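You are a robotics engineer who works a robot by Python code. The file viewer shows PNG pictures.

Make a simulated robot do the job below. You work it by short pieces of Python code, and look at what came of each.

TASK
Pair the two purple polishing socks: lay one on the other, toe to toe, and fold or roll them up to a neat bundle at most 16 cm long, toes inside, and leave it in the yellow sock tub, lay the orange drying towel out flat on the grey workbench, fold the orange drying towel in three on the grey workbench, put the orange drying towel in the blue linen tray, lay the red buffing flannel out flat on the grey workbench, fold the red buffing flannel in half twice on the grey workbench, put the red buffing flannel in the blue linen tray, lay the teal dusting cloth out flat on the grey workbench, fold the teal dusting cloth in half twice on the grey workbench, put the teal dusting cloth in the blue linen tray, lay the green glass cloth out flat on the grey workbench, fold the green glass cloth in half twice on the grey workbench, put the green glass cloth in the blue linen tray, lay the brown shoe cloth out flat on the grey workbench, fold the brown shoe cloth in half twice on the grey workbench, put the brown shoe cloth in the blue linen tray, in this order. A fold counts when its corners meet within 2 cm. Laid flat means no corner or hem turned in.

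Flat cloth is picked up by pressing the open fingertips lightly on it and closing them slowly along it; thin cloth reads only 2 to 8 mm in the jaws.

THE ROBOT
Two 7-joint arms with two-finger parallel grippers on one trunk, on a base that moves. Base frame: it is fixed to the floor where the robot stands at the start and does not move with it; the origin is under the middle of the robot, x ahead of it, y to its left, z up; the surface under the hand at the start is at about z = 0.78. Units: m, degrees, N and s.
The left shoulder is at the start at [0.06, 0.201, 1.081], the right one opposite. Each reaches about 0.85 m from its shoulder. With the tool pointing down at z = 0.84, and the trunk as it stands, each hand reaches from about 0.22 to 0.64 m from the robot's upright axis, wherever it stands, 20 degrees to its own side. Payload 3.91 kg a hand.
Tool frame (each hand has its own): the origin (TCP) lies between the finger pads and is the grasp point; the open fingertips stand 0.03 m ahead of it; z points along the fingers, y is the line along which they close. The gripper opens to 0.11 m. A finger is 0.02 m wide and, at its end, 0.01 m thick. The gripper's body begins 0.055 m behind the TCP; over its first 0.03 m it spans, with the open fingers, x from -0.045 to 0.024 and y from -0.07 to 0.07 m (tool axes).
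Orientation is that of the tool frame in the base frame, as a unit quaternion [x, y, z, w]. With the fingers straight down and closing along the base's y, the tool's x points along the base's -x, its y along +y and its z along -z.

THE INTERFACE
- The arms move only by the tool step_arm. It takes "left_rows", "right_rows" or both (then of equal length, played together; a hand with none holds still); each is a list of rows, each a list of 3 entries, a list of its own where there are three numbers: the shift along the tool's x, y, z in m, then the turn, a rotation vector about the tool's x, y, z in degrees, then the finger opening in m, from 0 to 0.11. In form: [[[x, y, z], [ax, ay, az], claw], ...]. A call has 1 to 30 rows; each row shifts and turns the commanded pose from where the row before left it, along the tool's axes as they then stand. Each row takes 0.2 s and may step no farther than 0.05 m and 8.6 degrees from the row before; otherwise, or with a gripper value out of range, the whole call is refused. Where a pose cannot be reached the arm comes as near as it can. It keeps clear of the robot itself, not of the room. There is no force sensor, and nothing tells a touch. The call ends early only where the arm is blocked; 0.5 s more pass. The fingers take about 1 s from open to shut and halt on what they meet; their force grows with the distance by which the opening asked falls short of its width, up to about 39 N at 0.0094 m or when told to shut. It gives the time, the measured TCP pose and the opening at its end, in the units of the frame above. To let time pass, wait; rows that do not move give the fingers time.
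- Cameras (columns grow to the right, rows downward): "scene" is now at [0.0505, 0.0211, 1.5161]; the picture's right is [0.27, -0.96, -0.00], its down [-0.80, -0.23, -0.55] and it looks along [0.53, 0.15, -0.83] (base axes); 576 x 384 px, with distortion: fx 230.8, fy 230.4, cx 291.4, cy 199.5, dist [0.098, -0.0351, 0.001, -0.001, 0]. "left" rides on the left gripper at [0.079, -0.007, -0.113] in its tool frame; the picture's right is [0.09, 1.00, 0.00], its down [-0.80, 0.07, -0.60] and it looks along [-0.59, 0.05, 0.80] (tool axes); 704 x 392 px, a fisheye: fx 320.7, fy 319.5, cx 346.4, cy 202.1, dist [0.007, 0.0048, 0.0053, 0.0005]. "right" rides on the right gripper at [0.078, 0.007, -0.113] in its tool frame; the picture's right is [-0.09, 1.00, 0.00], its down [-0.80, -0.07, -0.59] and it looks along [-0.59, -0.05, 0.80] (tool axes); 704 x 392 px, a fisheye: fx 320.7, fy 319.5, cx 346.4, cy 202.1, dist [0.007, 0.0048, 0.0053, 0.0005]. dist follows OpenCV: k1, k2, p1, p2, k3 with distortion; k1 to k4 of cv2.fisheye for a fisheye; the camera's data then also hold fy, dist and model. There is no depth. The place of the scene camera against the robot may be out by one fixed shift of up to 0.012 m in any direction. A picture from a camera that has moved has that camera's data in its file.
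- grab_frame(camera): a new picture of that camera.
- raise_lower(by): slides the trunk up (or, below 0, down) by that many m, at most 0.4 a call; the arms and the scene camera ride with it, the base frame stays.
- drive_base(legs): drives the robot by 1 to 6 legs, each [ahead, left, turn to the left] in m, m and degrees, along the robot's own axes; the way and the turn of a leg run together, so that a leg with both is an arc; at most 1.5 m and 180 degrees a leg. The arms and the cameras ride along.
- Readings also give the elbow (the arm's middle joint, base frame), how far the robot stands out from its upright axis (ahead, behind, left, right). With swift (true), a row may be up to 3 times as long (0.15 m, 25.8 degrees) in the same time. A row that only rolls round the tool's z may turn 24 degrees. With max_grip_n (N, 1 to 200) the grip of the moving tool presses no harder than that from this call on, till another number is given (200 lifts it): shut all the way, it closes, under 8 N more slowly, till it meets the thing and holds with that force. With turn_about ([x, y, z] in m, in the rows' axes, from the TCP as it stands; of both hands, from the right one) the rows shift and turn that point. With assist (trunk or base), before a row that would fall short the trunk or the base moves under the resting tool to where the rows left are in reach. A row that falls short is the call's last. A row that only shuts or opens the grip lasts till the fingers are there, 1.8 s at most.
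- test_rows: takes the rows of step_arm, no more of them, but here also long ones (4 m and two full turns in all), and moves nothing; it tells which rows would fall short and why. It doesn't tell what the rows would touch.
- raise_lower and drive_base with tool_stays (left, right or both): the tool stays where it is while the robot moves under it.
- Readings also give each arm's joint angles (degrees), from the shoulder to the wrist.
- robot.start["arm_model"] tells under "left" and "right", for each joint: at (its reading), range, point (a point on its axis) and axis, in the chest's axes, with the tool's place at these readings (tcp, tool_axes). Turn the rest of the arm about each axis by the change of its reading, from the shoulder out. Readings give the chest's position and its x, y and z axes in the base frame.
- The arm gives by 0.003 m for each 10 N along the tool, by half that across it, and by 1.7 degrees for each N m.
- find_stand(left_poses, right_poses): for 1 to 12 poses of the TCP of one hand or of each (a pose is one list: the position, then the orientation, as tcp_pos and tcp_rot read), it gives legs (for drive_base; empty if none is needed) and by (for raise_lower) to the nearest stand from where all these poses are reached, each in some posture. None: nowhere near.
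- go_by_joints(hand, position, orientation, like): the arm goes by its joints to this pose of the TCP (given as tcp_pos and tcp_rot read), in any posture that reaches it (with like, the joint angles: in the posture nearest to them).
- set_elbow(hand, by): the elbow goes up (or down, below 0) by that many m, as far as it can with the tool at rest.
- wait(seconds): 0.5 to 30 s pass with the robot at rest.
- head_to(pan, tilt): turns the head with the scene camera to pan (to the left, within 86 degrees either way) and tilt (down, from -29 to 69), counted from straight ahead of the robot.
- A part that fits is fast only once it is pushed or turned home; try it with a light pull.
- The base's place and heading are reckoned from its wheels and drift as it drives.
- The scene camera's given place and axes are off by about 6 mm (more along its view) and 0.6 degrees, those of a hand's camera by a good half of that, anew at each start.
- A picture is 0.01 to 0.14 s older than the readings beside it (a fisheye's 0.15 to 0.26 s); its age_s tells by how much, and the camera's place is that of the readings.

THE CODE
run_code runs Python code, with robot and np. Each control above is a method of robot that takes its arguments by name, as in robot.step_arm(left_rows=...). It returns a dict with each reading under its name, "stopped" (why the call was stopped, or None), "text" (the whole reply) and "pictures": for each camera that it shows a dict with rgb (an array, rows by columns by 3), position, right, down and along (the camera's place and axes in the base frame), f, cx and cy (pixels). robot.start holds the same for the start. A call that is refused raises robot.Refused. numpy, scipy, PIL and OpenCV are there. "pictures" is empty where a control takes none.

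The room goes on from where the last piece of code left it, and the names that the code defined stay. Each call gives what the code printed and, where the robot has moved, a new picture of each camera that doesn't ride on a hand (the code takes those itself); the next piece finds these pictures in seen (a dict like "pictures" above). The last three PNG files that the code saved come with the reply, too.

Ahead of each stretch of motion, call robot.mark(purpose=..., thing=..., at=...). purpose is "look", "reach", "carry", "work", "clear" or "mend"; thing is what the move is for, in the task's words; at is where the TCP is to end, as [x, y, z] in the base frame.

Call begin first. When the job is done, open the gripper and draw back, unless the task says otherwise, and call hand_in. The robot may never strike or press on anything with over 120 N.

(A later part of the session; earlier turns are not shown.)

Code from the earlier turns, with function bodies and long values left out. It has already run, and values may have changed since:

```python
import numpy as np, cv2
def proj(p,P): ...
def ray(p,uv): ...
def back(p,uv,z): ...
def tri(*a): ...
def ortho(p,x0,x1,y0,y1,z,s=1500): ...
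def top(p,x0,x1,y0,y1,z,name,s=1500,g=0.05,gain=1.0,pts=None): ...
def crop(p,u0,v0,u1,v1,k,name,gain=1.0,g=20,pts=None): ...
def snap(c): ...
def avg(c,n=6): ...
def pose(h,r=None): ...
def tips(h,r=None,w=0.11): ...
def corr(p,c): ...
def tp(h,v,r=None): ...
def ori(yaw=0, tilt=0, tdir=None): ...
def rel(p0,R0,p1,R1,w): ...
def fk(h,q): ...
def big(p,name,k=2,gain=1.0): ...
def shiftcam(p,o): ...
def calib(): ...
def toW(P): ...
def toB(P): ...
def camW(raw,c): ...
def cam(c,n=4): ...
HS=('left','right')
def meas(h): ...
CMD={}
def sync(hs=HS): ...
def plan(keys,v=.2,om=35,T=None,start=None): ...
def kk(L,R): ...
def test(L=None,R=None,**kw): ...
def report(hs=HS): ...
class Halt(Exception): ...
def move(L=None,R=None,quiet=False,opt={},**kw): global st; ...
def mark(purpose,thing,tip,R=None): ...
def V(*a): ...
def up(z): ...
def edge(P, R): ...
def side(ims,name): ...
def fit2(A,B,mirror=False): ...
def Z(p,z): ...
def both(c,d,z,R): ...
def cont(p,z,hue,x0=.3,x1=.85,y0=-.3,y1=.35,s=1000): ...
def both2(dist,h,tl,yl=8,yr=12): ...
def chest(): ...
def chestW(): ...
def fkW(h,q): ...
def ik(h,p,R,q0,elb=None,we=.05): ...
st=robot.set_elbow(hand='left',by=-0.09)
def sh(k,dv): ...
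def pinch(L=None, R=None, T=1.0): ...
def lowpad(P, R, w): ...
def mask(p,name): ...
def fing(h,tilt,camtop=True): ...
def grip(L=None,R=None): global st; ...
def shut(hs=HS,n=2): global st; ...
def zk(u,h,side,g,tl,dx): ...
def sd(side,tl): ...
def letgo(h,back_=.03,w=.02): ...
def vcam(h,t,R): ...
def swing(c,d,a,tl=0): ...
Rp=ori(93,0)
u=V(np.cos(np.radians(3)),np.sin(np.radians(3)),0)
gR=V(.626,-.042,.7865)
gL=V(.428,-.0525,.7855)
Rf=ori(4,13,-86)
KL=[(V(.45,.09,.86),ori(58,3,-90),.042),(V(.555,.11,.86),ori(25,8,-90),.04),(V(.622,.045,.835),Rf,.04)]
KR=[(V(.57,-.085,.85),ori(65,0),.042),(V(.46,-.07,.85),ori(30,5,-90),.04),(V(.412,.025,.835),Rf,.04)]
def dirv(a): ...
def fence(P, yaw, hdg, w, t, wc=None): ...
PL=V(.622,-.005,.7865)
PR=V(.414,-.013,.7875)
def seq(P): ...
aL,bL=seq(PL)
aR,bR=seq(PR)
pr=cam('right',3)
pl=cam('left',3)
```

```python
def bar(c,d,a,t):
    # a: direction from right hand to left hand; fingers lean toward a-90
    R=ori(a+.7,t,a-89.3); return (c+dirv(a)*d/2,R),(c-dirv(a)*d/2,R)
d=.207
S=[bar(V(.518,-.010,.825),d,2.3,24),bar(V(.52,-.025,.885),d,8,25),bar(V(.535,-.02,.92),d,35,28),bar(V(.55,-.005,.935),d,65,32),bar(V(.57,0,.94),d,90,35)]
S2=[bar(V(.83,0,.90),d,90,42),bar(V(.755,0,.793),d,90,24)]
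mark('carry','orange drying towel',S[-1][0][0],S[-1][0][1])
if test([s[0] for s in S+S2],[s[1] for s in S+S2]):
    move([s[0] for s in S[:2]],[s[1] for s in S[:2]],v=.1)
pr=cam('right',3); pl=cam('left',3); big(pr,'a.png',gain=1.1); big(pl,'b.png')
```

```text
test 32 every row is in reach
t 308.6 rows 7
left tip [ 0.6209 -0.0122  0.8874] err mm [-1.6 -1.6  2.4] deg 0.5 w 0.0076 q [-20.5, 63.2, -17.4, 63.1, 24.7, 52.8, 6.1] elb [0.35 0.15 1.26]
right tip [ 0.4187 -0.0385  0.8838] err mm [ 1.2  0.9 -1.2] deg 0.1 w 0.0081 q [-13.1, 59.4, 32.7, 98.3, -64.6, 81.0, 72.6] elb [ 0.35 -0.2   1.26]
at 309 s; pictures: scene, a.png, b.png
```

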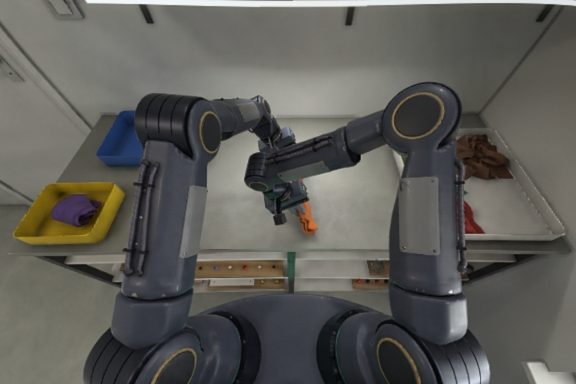

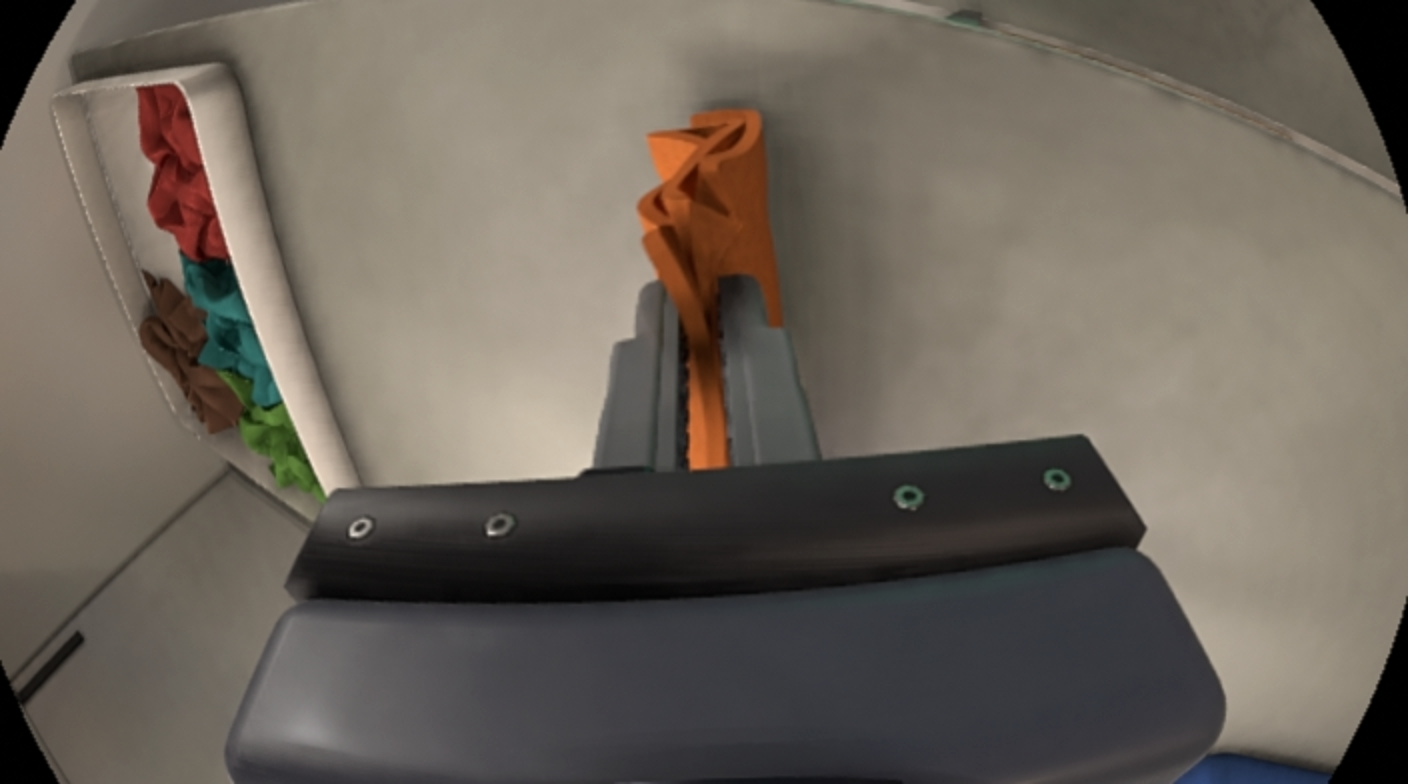

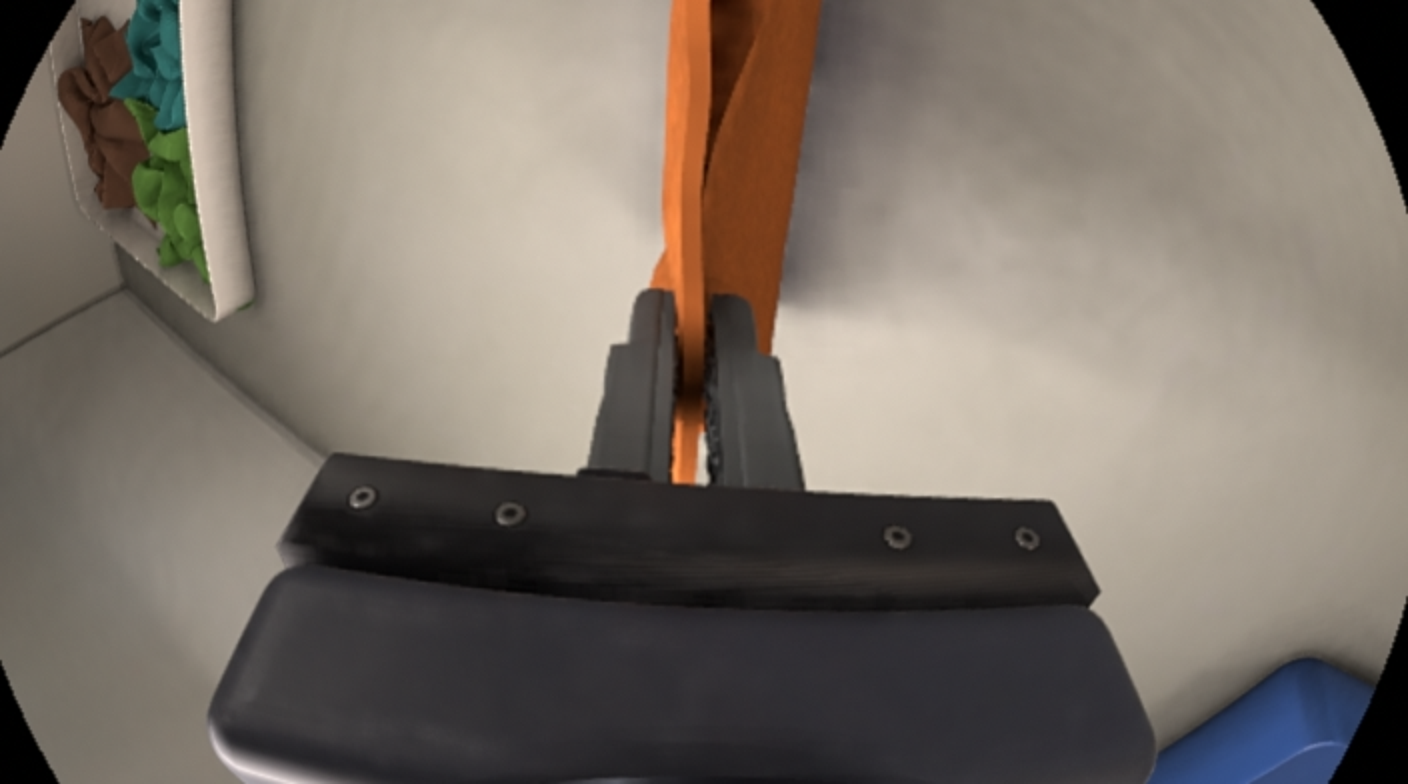

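```python
S=[bar(V(.53,-.025,.935),d,22,27),bar(V(.56,-.012,.975),d,56,33),bar(V(.62,0,.99),d,90,42)]
S2=[bar(V(.85,0,.99),d,90,55),bar(V(.855,0,.905),d,90,50),bar(V(.755,0,.793),d,90,24)]
mark('carry','orange drying towel',S[-1][0][0],S[-1][0][1])
if test([s[0] for s in S+S2],[s[1] for s in S+S2]):
    move([s[0] for s in S],[s[1] for s in S],v=.15,om=33)
pr=cam('right',3); pl=cam('left',3); ps=cam('scene'); big(pr,'a.png',gain=1.1); big(pl,'b.png'); big(ps,'c.png')
```

```text
test 30 every row is in reach
t 312.7 rows 14
left tip [0.6199 0.1034 0.9902] err mm [-0.1 -0.1  0.2] deg 0.2 w 0.0075 q [-54.2, 50.0, -54.6, 100.1, 41.8, 10.6, 69.1] elb [0.21 0.08 1.36]
right tip [ 0.618  -0.1036  0.9904] err mm [-2.  -0.1  0.4] deg 0.2 w 0.008 q [11.3, 42.3, 39.3, 100.8, -97.4, 45.9, -9.8] elb [ 0.28 -0.33  1.3 ]
at 314 s; pictures: scene, a.png, b.png, c.png
```

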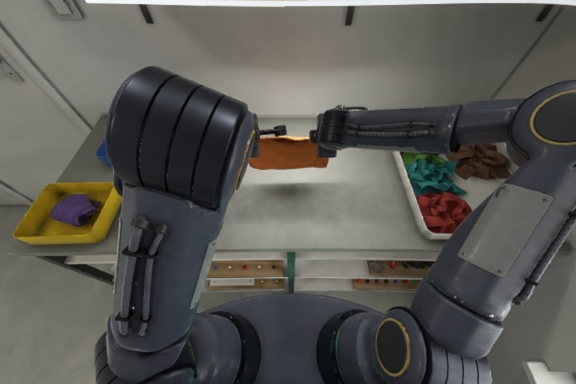

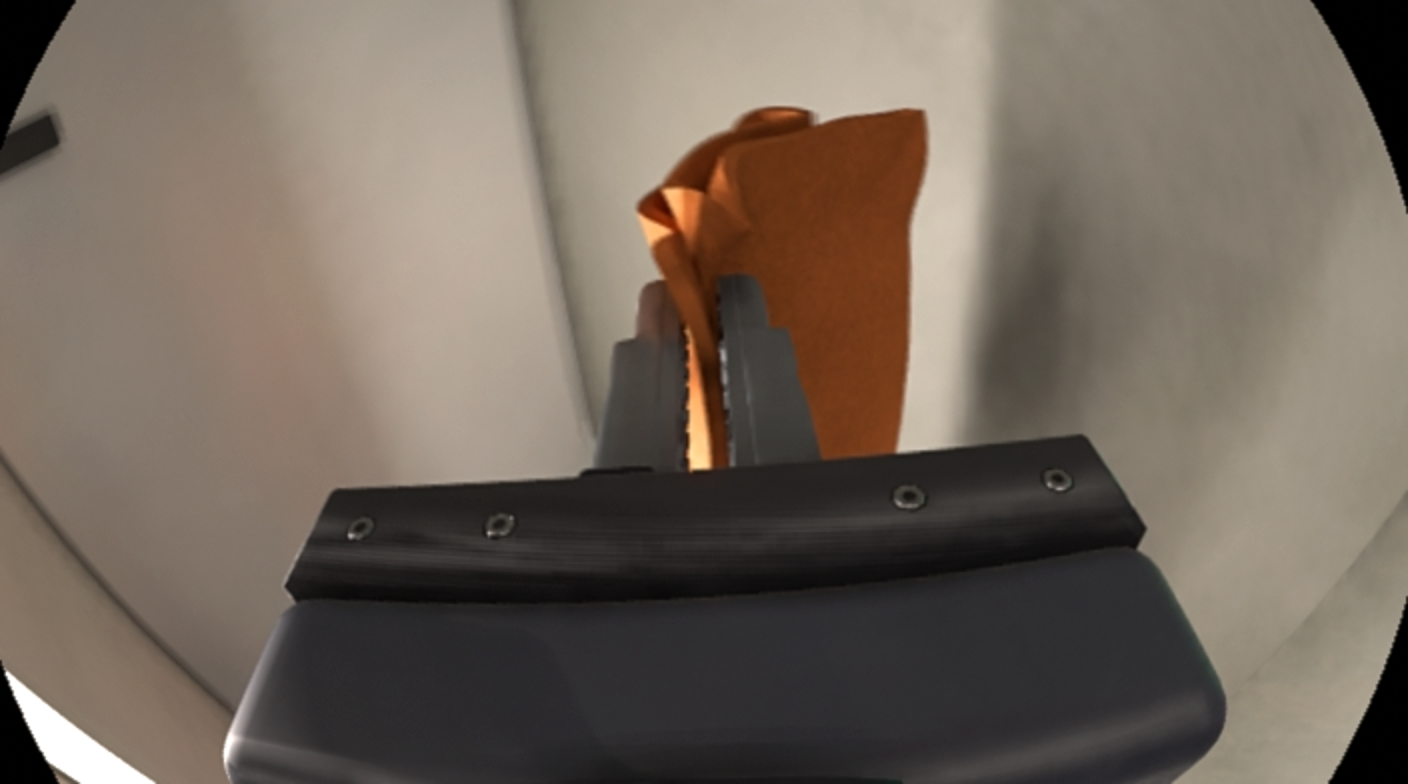

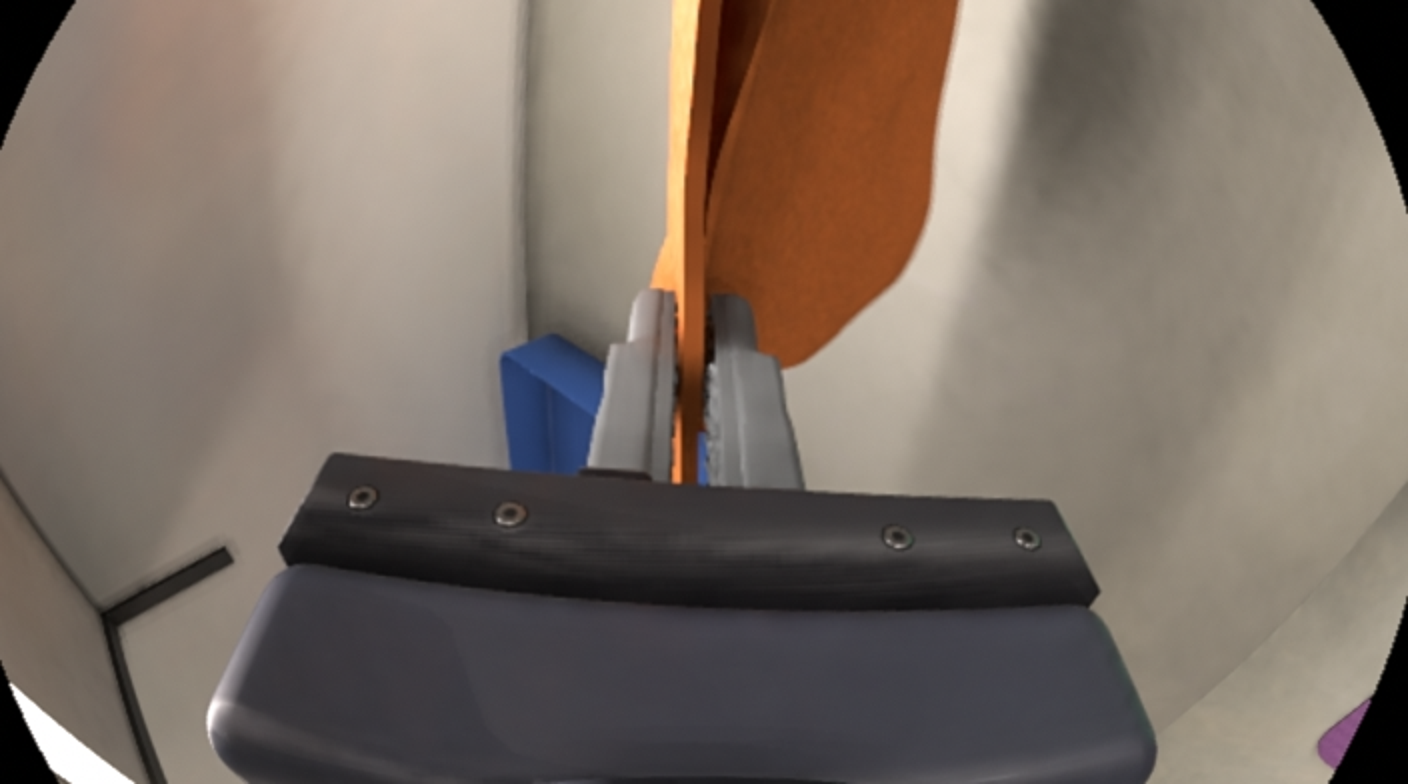

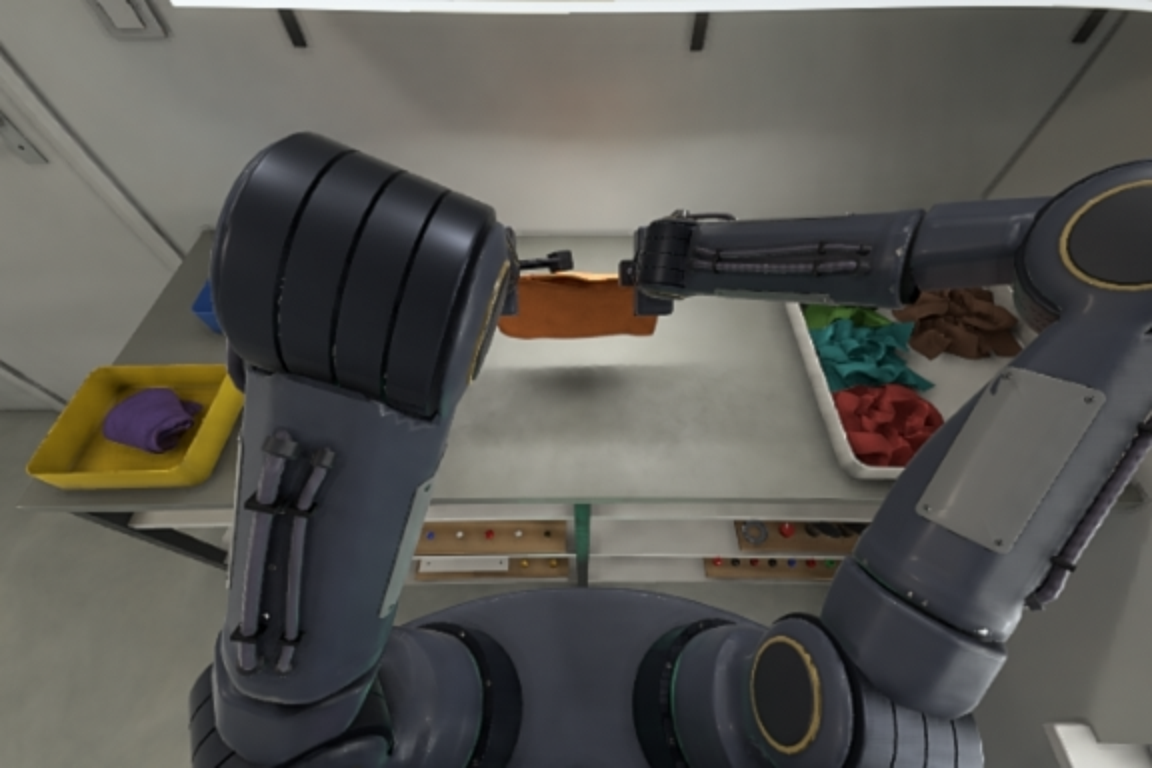

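```python
print({k:v for k,v in st.items() if k not in('text','pictures') and not k.startswith(('left_','right_'))})
mark('carry','orange drying towel',V(.62,.62,.99),CMD['left'][1])
def drive(dx,dy,**kw):
    global st
    old={h:meas(h) for h in HS}
    st=robot.drive_base(legs=[[float(dx),float(dy),0.0]],**kw); print('stopped',st['stopped'],'t',st['time_s'])
    for h in HS:
        p,R=meas(h); c=CMD[h]; dR=R*old[h][1].inv(); CMD[h]=(p+dR.apply(c[0]-old[h][0]),dR*c[1],c[2])
    report()
drive(0,.52)
print({k:v for k,v in st.items() if k not in('text','pictures') and not k.startswith(('left_','right_'))})
pr=cam('right',3); pl=cam('left',3); ps=cam('scene'); big(pr,'a.png',gain=1.1); big(ps,'b.png'); top(ps,.3,1.05,.2,.9,.84,'c.png',s=1100)
```

```text
{'stopped': None, 'time_s': 312.7, "left joints allow a turn about the tool's z of": [340.0, -130.0], "right joints allow a turn about the tool's z of": [230.0, -160.0], 'trunk travel left (down, up)': [-0.525, 0.065], 'robot x, y, heading': [-0.0333, 0.2144, 8.3], 'stands out': [0.628, 0.287, 0.297, 0.406], 'chest position': [-0.0274, 0.2145, 1.0798], 'chest axes': [[0.9899, 0.1418, -0.0023], [-0.1418, 0.9899, 0.0005], [0.0023, -0.0002, 1.0]], 'head pan, tilt': [0.1, 56.5]}
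stopped None t 317.0
left tip [0.6187 0.6287 0.9903] err mm [-0.1 -0.1  0.2] deg 0.2 w 0.0075 q [-54.2, 50.1, -54.6, 100.1, 41.8, 10.6, 69.2] elb [0.22 0.61 1.36]
right tip [0.6178 0.4231 0.9907] err mm [-2.  -0.1  0.4] deg 0.2 w 0.008 q [11.0, 42.4, 39.3, 100.6, -97.2, 46.2, -10.1] elb [0.28 0.2  1.3 ]
{'stopped': None, 'time_s': 317.0, 'trunk travel left (down, up)': [-0.525, 0.065], 'robot x, y, heading': [-0.1068, 0.736, 7.6], 'stands out': [0.628, 0.287, 0.298, 0.405], 'chest position': [-0.1045, 0.7371, 1.0816], 'chest axes': [[0.9906, 0.1368, -0.0023], [-0.1368, 0.9906, 0.0004], [0.0023, -0.0001, 1.0]], 'head pan, tilt': [0.1, 56.5]}
at 317 s; pictures: scene, a.png, b.png, c.png
```

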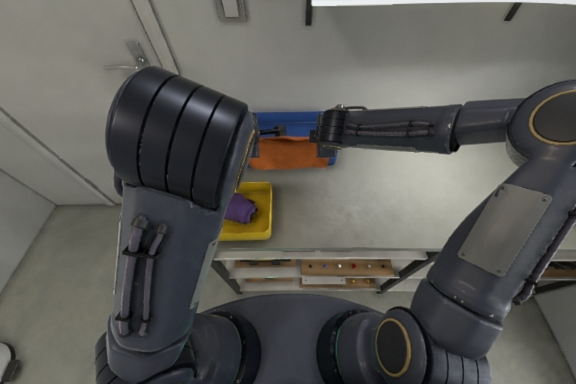

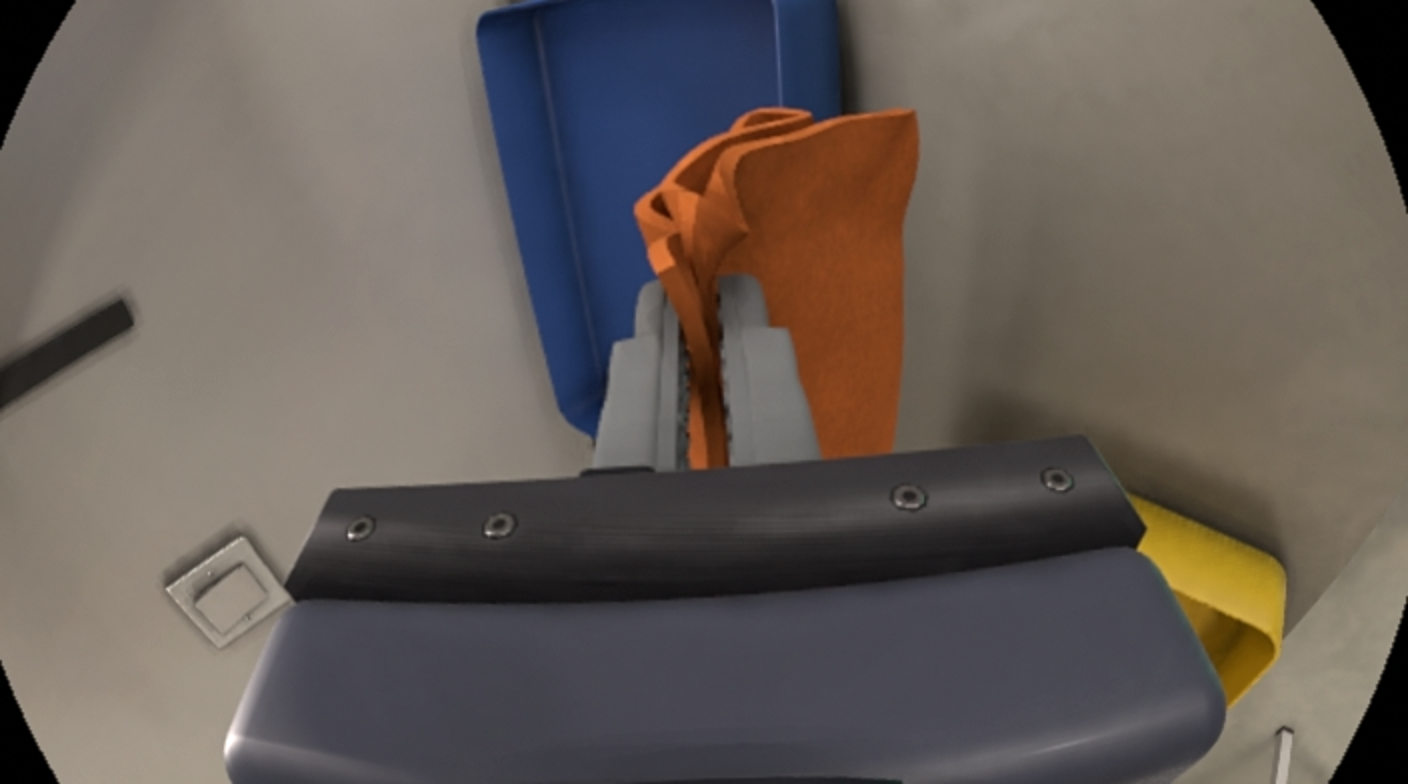

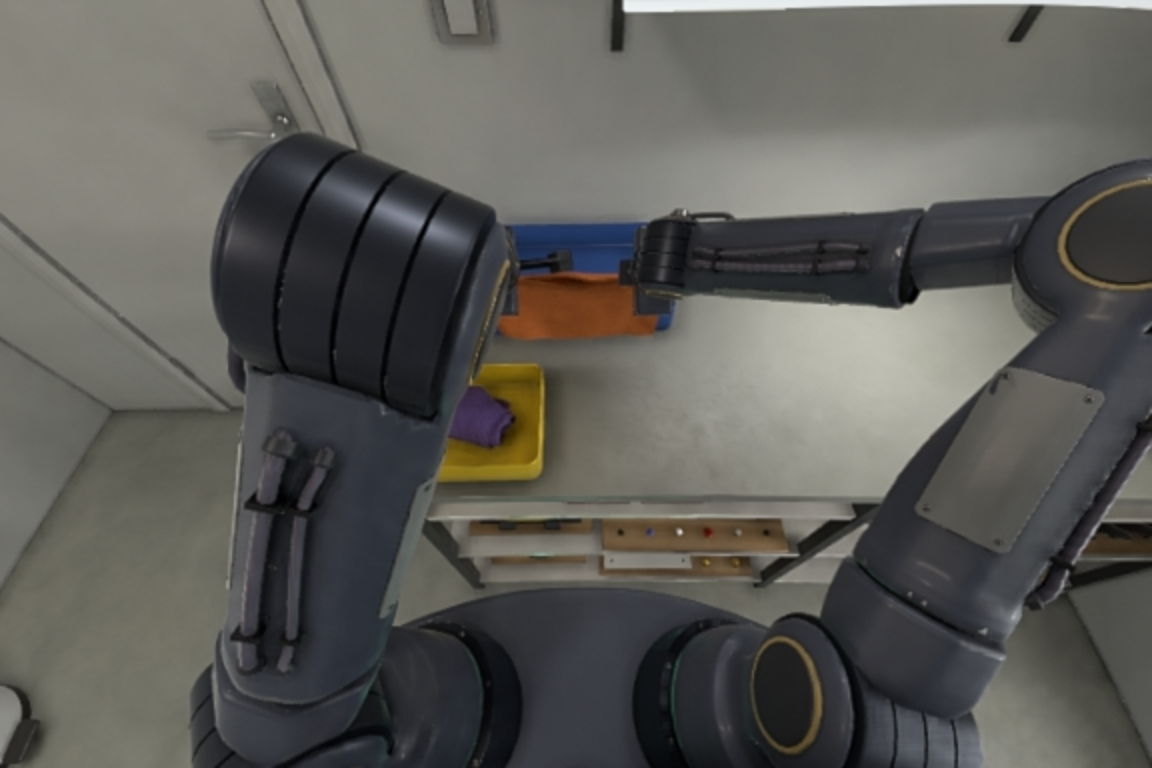

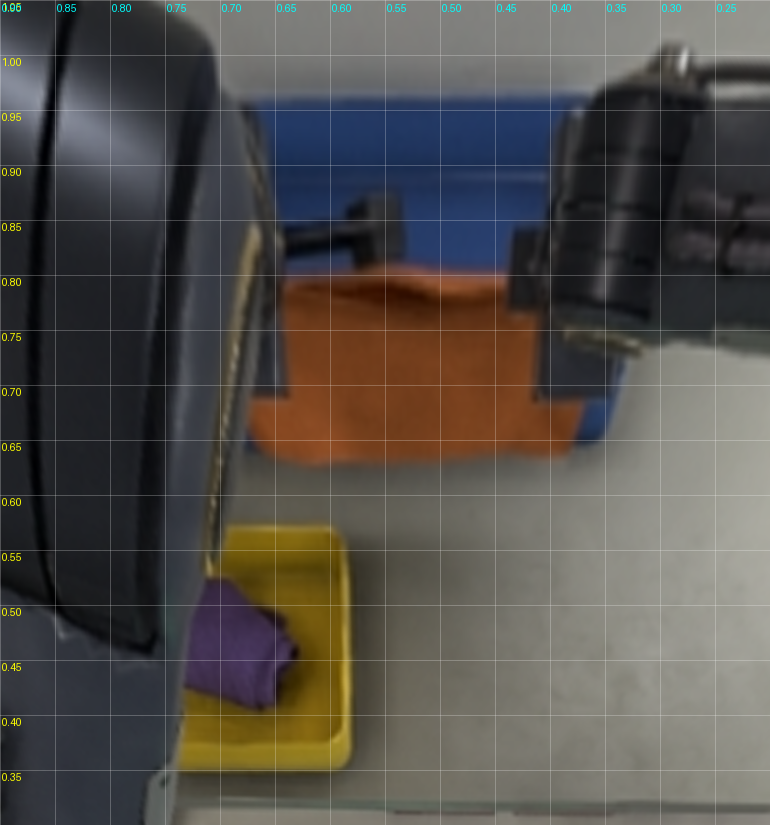

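```python
print('C corner',tri((pr,(458,55.5)),(ps,(327.5,167))))
for y in(.39,.395,.40): 
    for uv in((404,58),(372,116),(331,118),(330,131)):
        d_=ray(pr,uv)[0]; print(y,uv,(pr['position']+d_*(y-pr['position'][1])/d_[1]).round(3))
side([top(pr,.62,1.0,.25,.80,z,None,s=1200) for z in(.783,.84)],'a.png')
crop(pr,300,40,480,180,6,'b.png',g=10,gain=1.3)
```

```text
C corner (array([0.608 , 0.3879, 0.8758]), [0.0036, 0.0036])
0.39 (404, 58) [0.635 0.39  0.911]
0.39 (372, 116) [0.587 0.39  1.009]
0.39 (331, 118) [0.599 0.39  1.018]
0.39 (330, 131) [0.591 0.39  1.027]
0.395 (404, 58) [0.649 0.395 0.89 ]
0.395 (372, 116) [0.595 0.395 0.999]
0.395 (331, 118) [0.609 0.395 1.01 ]
0.395 (330, 131) [0.599 0.395 1.02 ]
0.4 (404, 58) [0.662 0.4   0.869]
0.4 (372, 116) [0.603 0.4   0.989]
0.4 (331, 118) [0.618 0.4   1.001]
0.4 (330, 131) [0.608 0.4   1.012]
at 317 s; pictures: a.png, b.png
```

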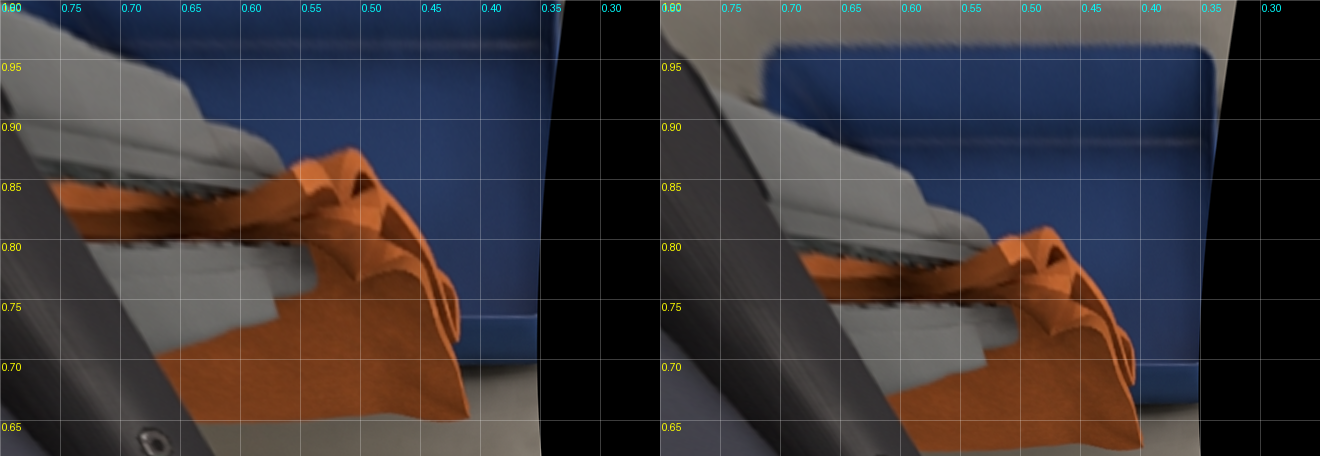

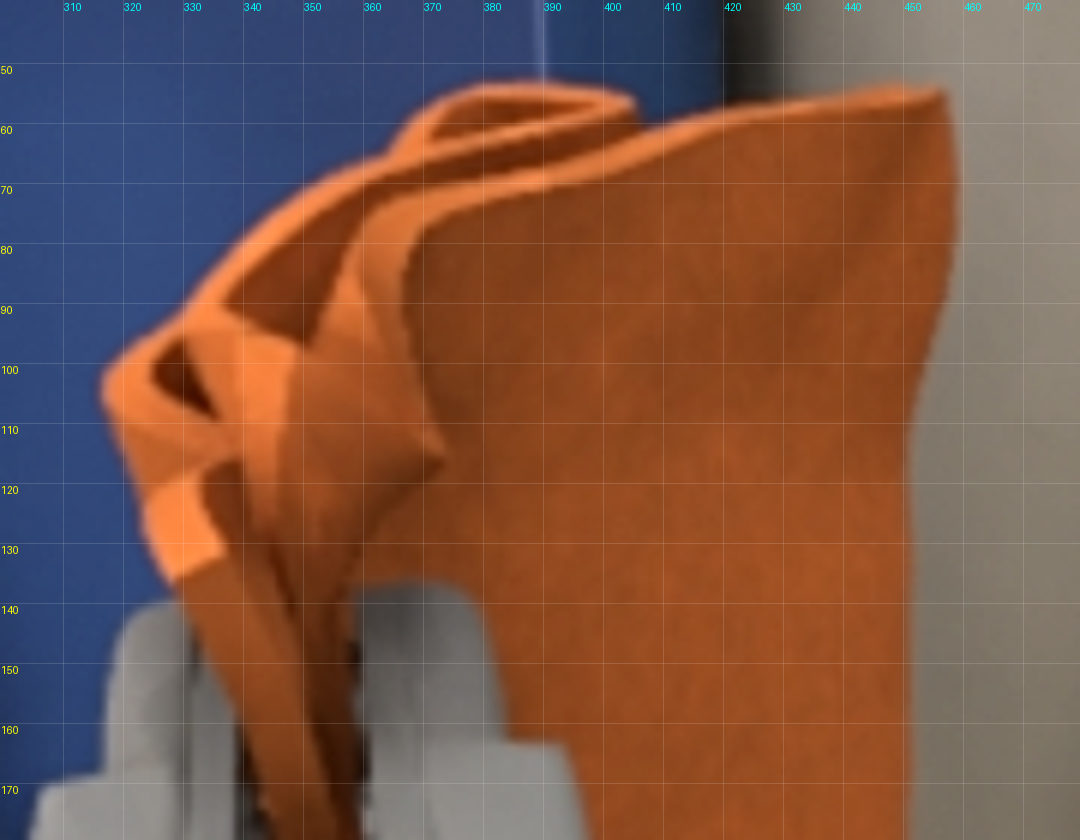

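```python
yc=.523
S=[bar(V(.74,yc,.985),d,90,50),bar(V(.86,yc,.955),d,90,56),bar(V(.882,yc,.900),d,90,56),bar(V(.852,yc,.880),d,90,49),bar(V(.815,yc,.850),d,90,39),bar(V(.785,yc,.818),d,90,30),bar(V(.765,yc,.797),d,90,24)]
mark('carry','orange drying towel',S[-1][0][0],S[-1][0][1])
if test([s[0] for s in S],[s[1] for s in S]):
    move([s[0] for s in S[:5]],[s[1] for s in S[:5]],v=[.18,.18,.1,.06,.07])
pr=cam('right',3); pl=cam('left',3); ps=cam('scene'); big(pr,'a.png',gain=1.3); big(pl,'b.png',gain=1.2); big(ps,'c.png')
```

```text
test 14 every row is in reach
t 321.2 rows 18
left tip [0.817  0.6252 0.8498] err mm [ 2.  -1.3 -0.2] deg 0.3 w 0.0073 q [-23.3, 87.5, -57.4, 38.8, 43.6, 30.6, 85.7] elb [0.37 0.61 1.14]
right tip [0.8137 0.4181 0.852 ] err mm [-1.3 -1.4  2. ] deg 0.1 w 0.0076 q [5.5, 81.7, 39.5, 41.1, -87.9, 42.0, -49.2] elb [0.39 0.28 1.12]
at 321 s; pictures: scene, a.png, b.png, c.png
```

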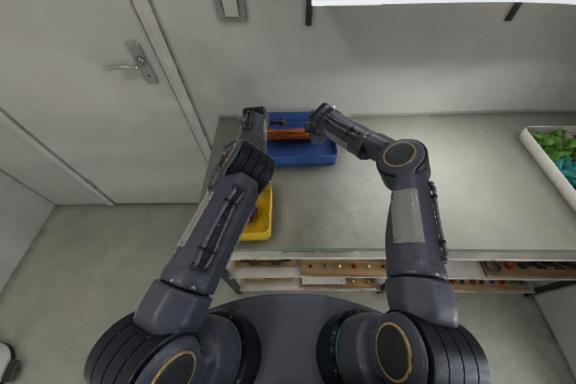

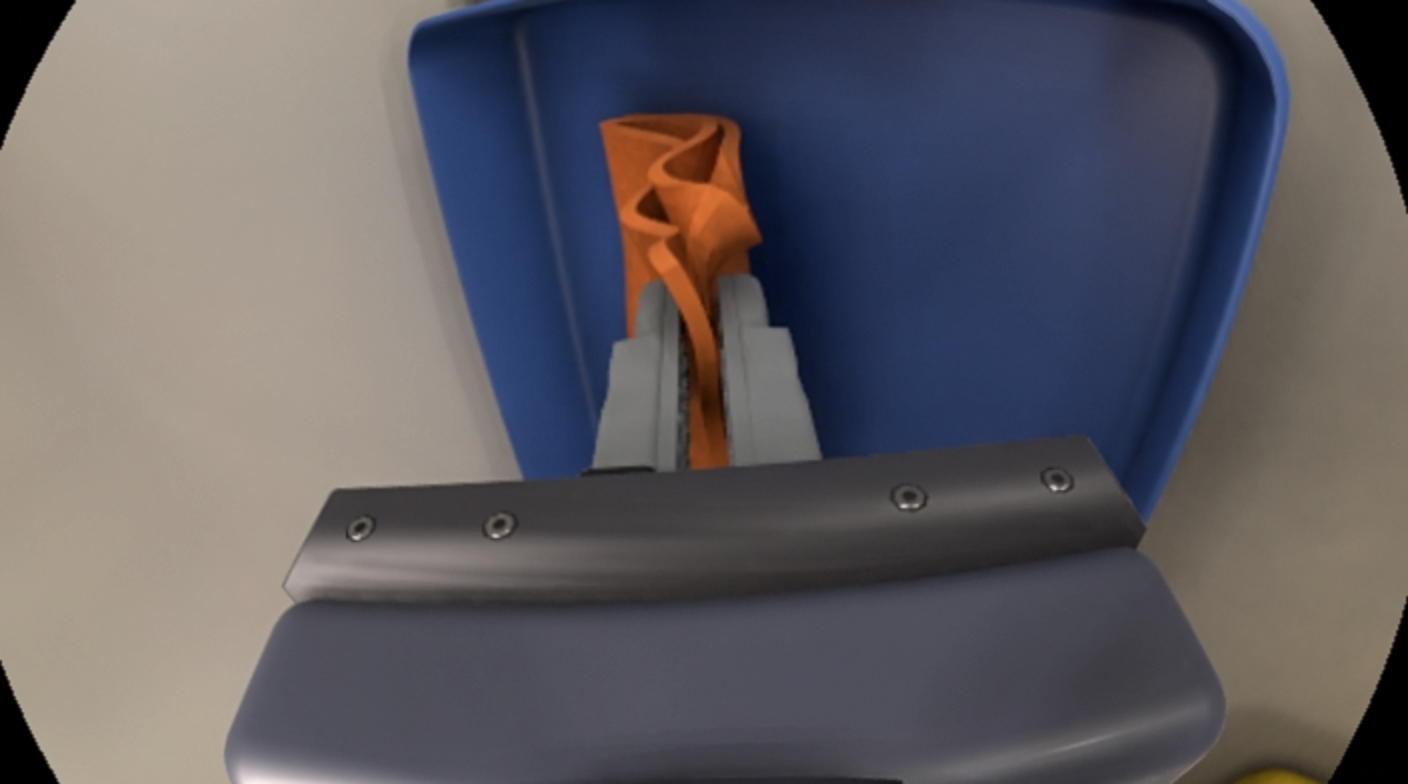

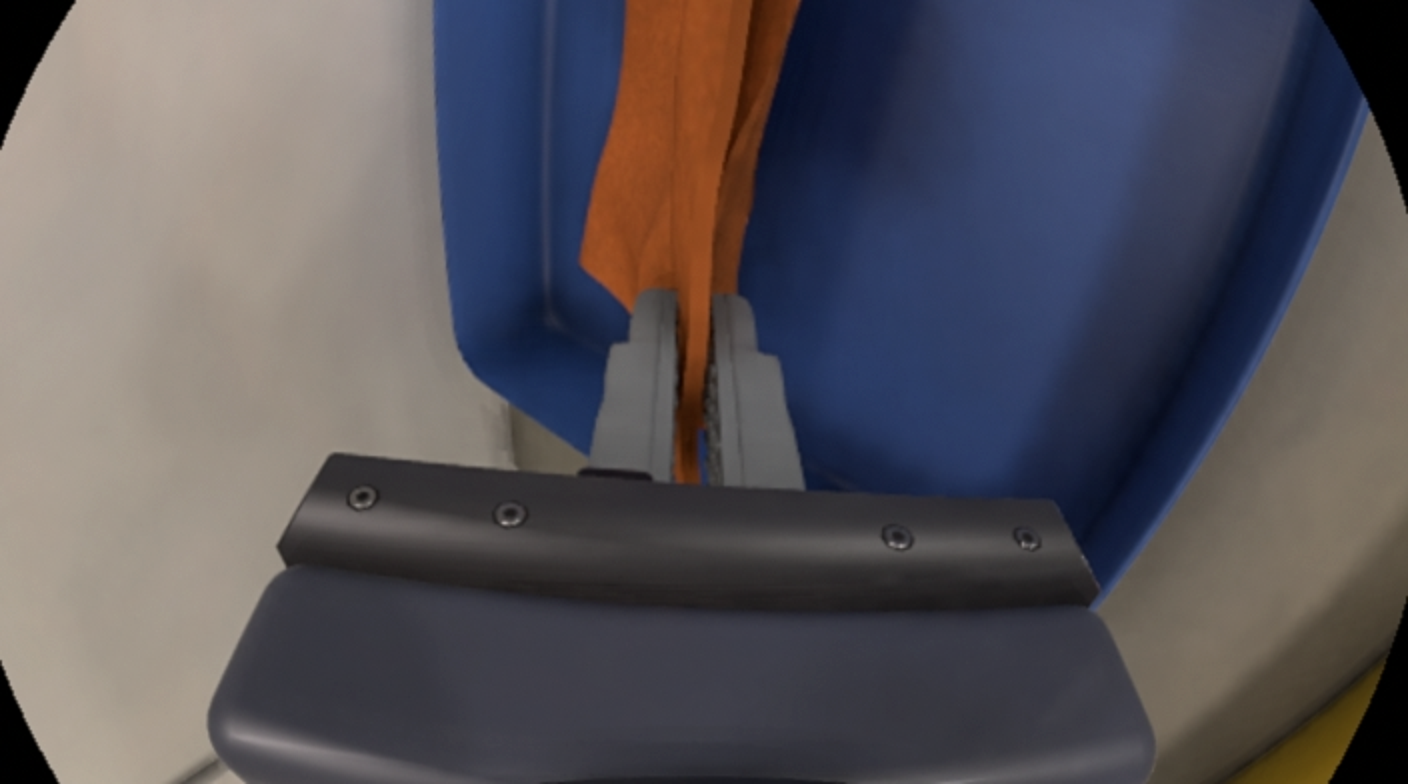

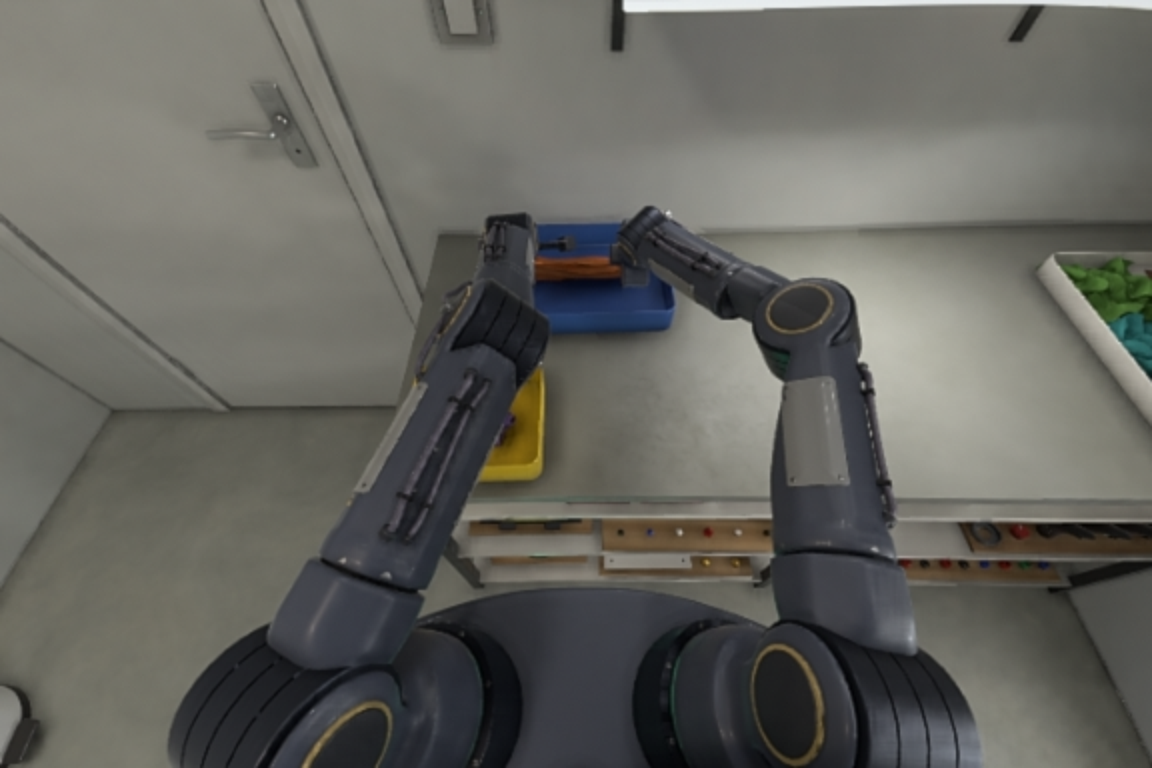

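```python
S=[bar(V(.787,yc,.820),d,90,30),bar(V(.768,yc,.7965),d,90,24)]
move([s[0] for s in S],[s[1] for s in S],v=.07)
def rel_(y): 
    P=V(.772,y,.798)
    return [fence(P,90,0,.016,23),fence(P+up(.002),90,0,.034,20),fence(P+up(.0035),90,0,.046,18)]
KL=rel_(yc+d/2);KR=rel_(yc-d/2)
mark('clear','orange drying towel',KL[-1][0],KL[-1][1])
if test(KL,KR): move(KL,KR,T=[.3,.4,.3])
pr=cam('right',3); pl=cam('left',3); ps=cam('scene'); big(pr,'a.png',gain=1.3); big(pl,'b.png',gain=1.2)
```

```text
t 323.3 rows 7
left tip [0.7704 0.6286 0.7973] err mm [2.4 2.1 0.8] deg 0.3 w 0.0073 q [-20.7, 89.9, -56.6, 34.9, 41.1, 45.4, 88.0] elb [0.38 0.62 1.12]
right tip [0.7663 0.4201 0.7975] err mm [-1.7  0.6  1. ] deg 0.4 w 0.0076 q [5.7, 85.8, 42.3, 36.7, -78.1, 53.9, -59.5] elb [0.39 0.28 1.09]
test 5 every row is in reach
t 325.6 rows 7
left tip [0.7523 0.6291 0.7941] err mm [ 2.1  2.6 -0.3] deg 0.5 w 0.046 q [-19.8, 89.9, -56.4, 32.6, 39.8, 52.7, 88.8] elb [0.38 0.62 1.12]
right tip [0.7483 0.4195 0.7966] err mm [-1.8  0.   2.2] deg 0.6 w 0.0464 q [5.1, 86.0, 43.1, 34.9, -74.9, 60.0, -61.6] elb [0.4  0.29 1.09]
at 326 s; pictures: scene, a.png, b.png
```

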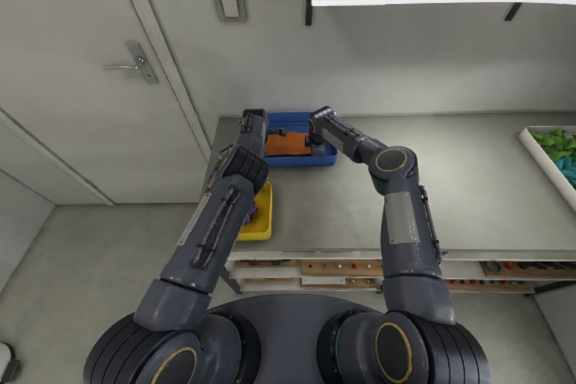

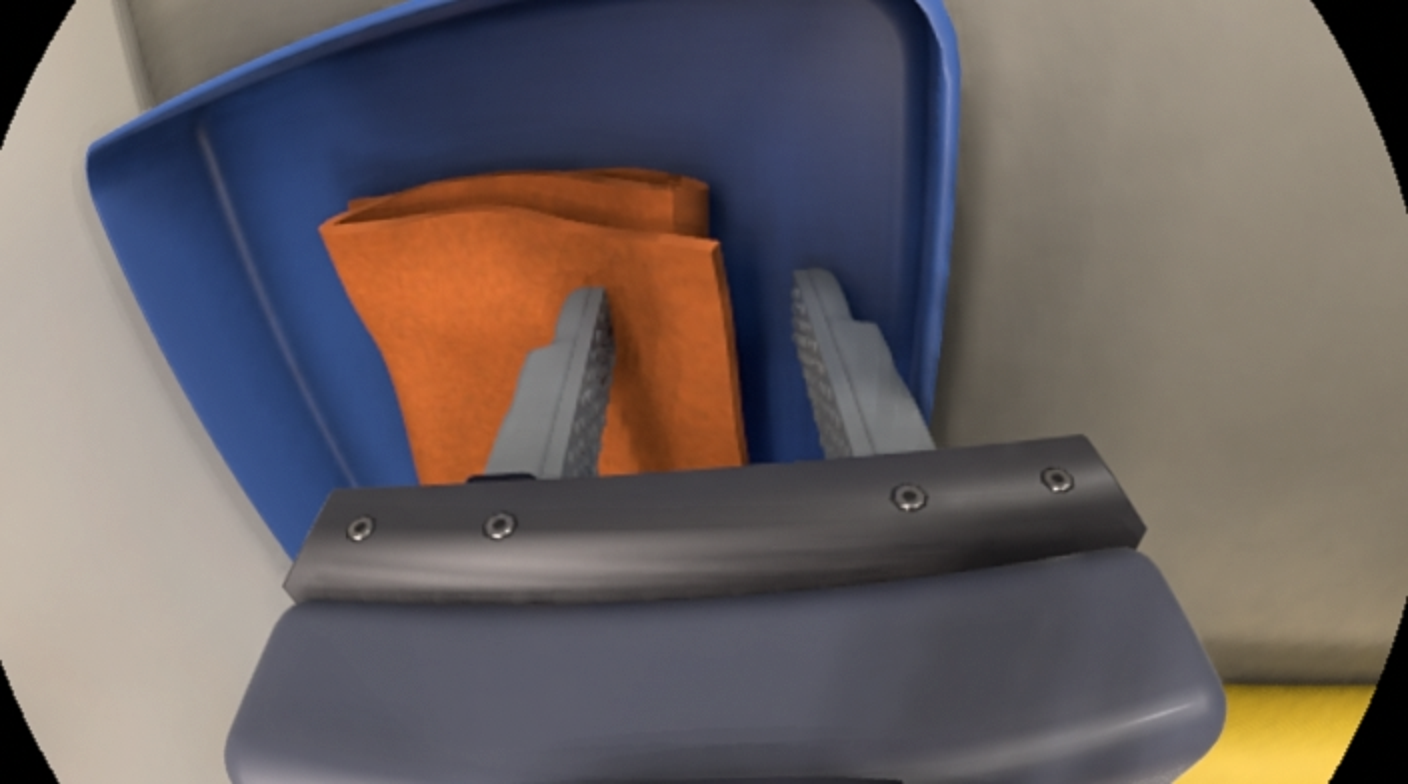

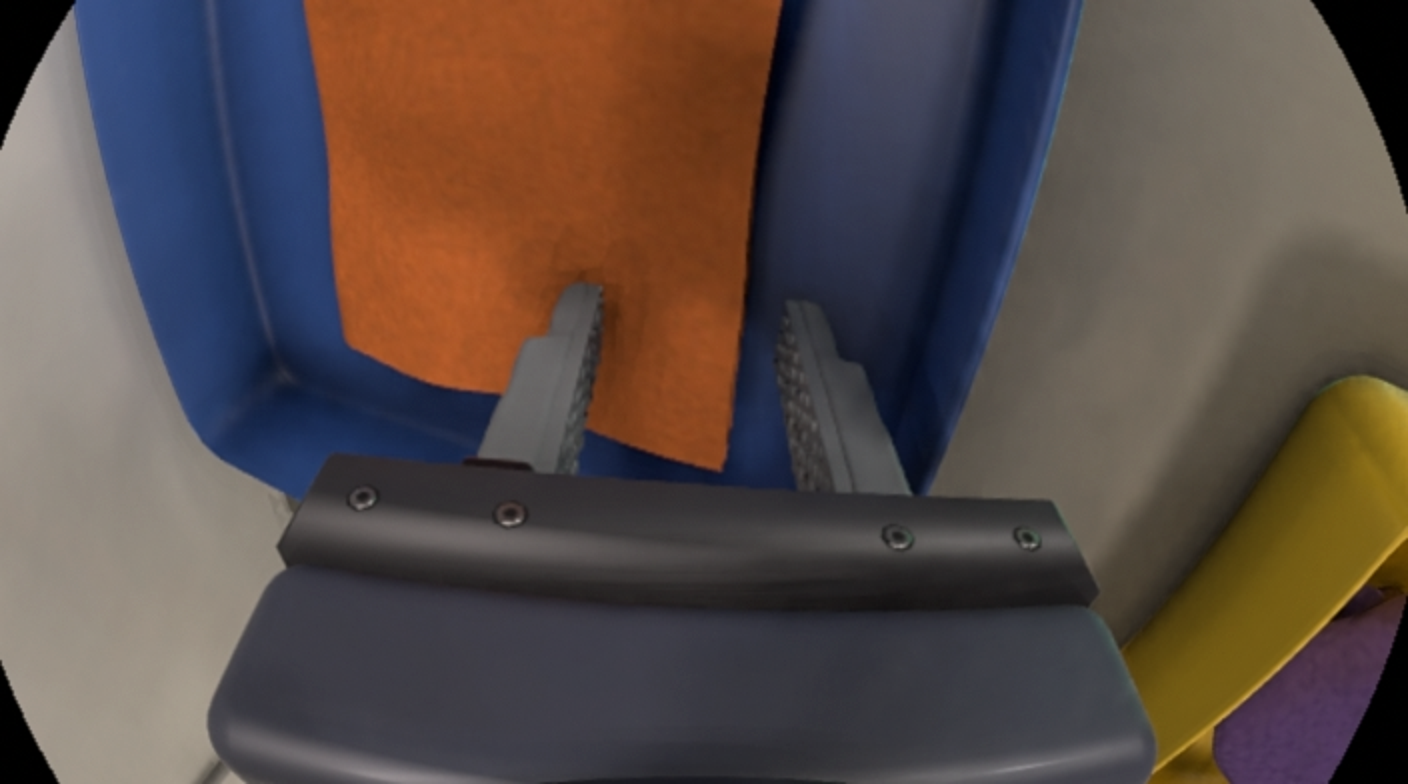

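```python
KL=[(V(.748,.627,.825),ori(90,20,0),.046),(V(.735,.66,.885),ori(55,24,0),.04),(V(.74,.70,.895),ori(15,25,0),.04)]
KR=[(V(.748,.419,.825),ori(90,20,0),.046),(V(.74,.405,.87),ori(85,24,0),.04),(V(.74,.39,.89),ori(70,25,0),.04)]
mark('clear','orange drying towel',KL[-1][0],KL[-1][1])
if test(KL,KR,om=38): move(KL,KR,om=38,v=.12)
pr=cam('right',5); pl=cam('left',5); ps=cam('scene',6); big(pr,'a.png',gain=1.4); big(pl,'b.png',gain=1.3); crop(ps,240,105,350,175,9,'c.png',g=10,gain=1.4)
```

```text
test 14 every row is in reach
t 328.9 rows 14
left tip [0.7423 0.7004 0.8959] err mm [2.3 0.4 0.9] deg 0.2 w 0.0399 q [-21.1, 68.8, -44.0, 54.3, 26.7, 41.6, 4.9] elb [0.35 0.66 1.24]
right tip [0.7379 0.3888 0.8916] err mm [-2.1 -1.2  1.6] deg 0.3 w 0.0401 q [10.6, 70.3, 43.4, 54.7, -77.5, 57.3, -33.0] elb [0.37 0.23 1.17]
at 329 s; pictures: scene, a.png, b.png, c.png
```

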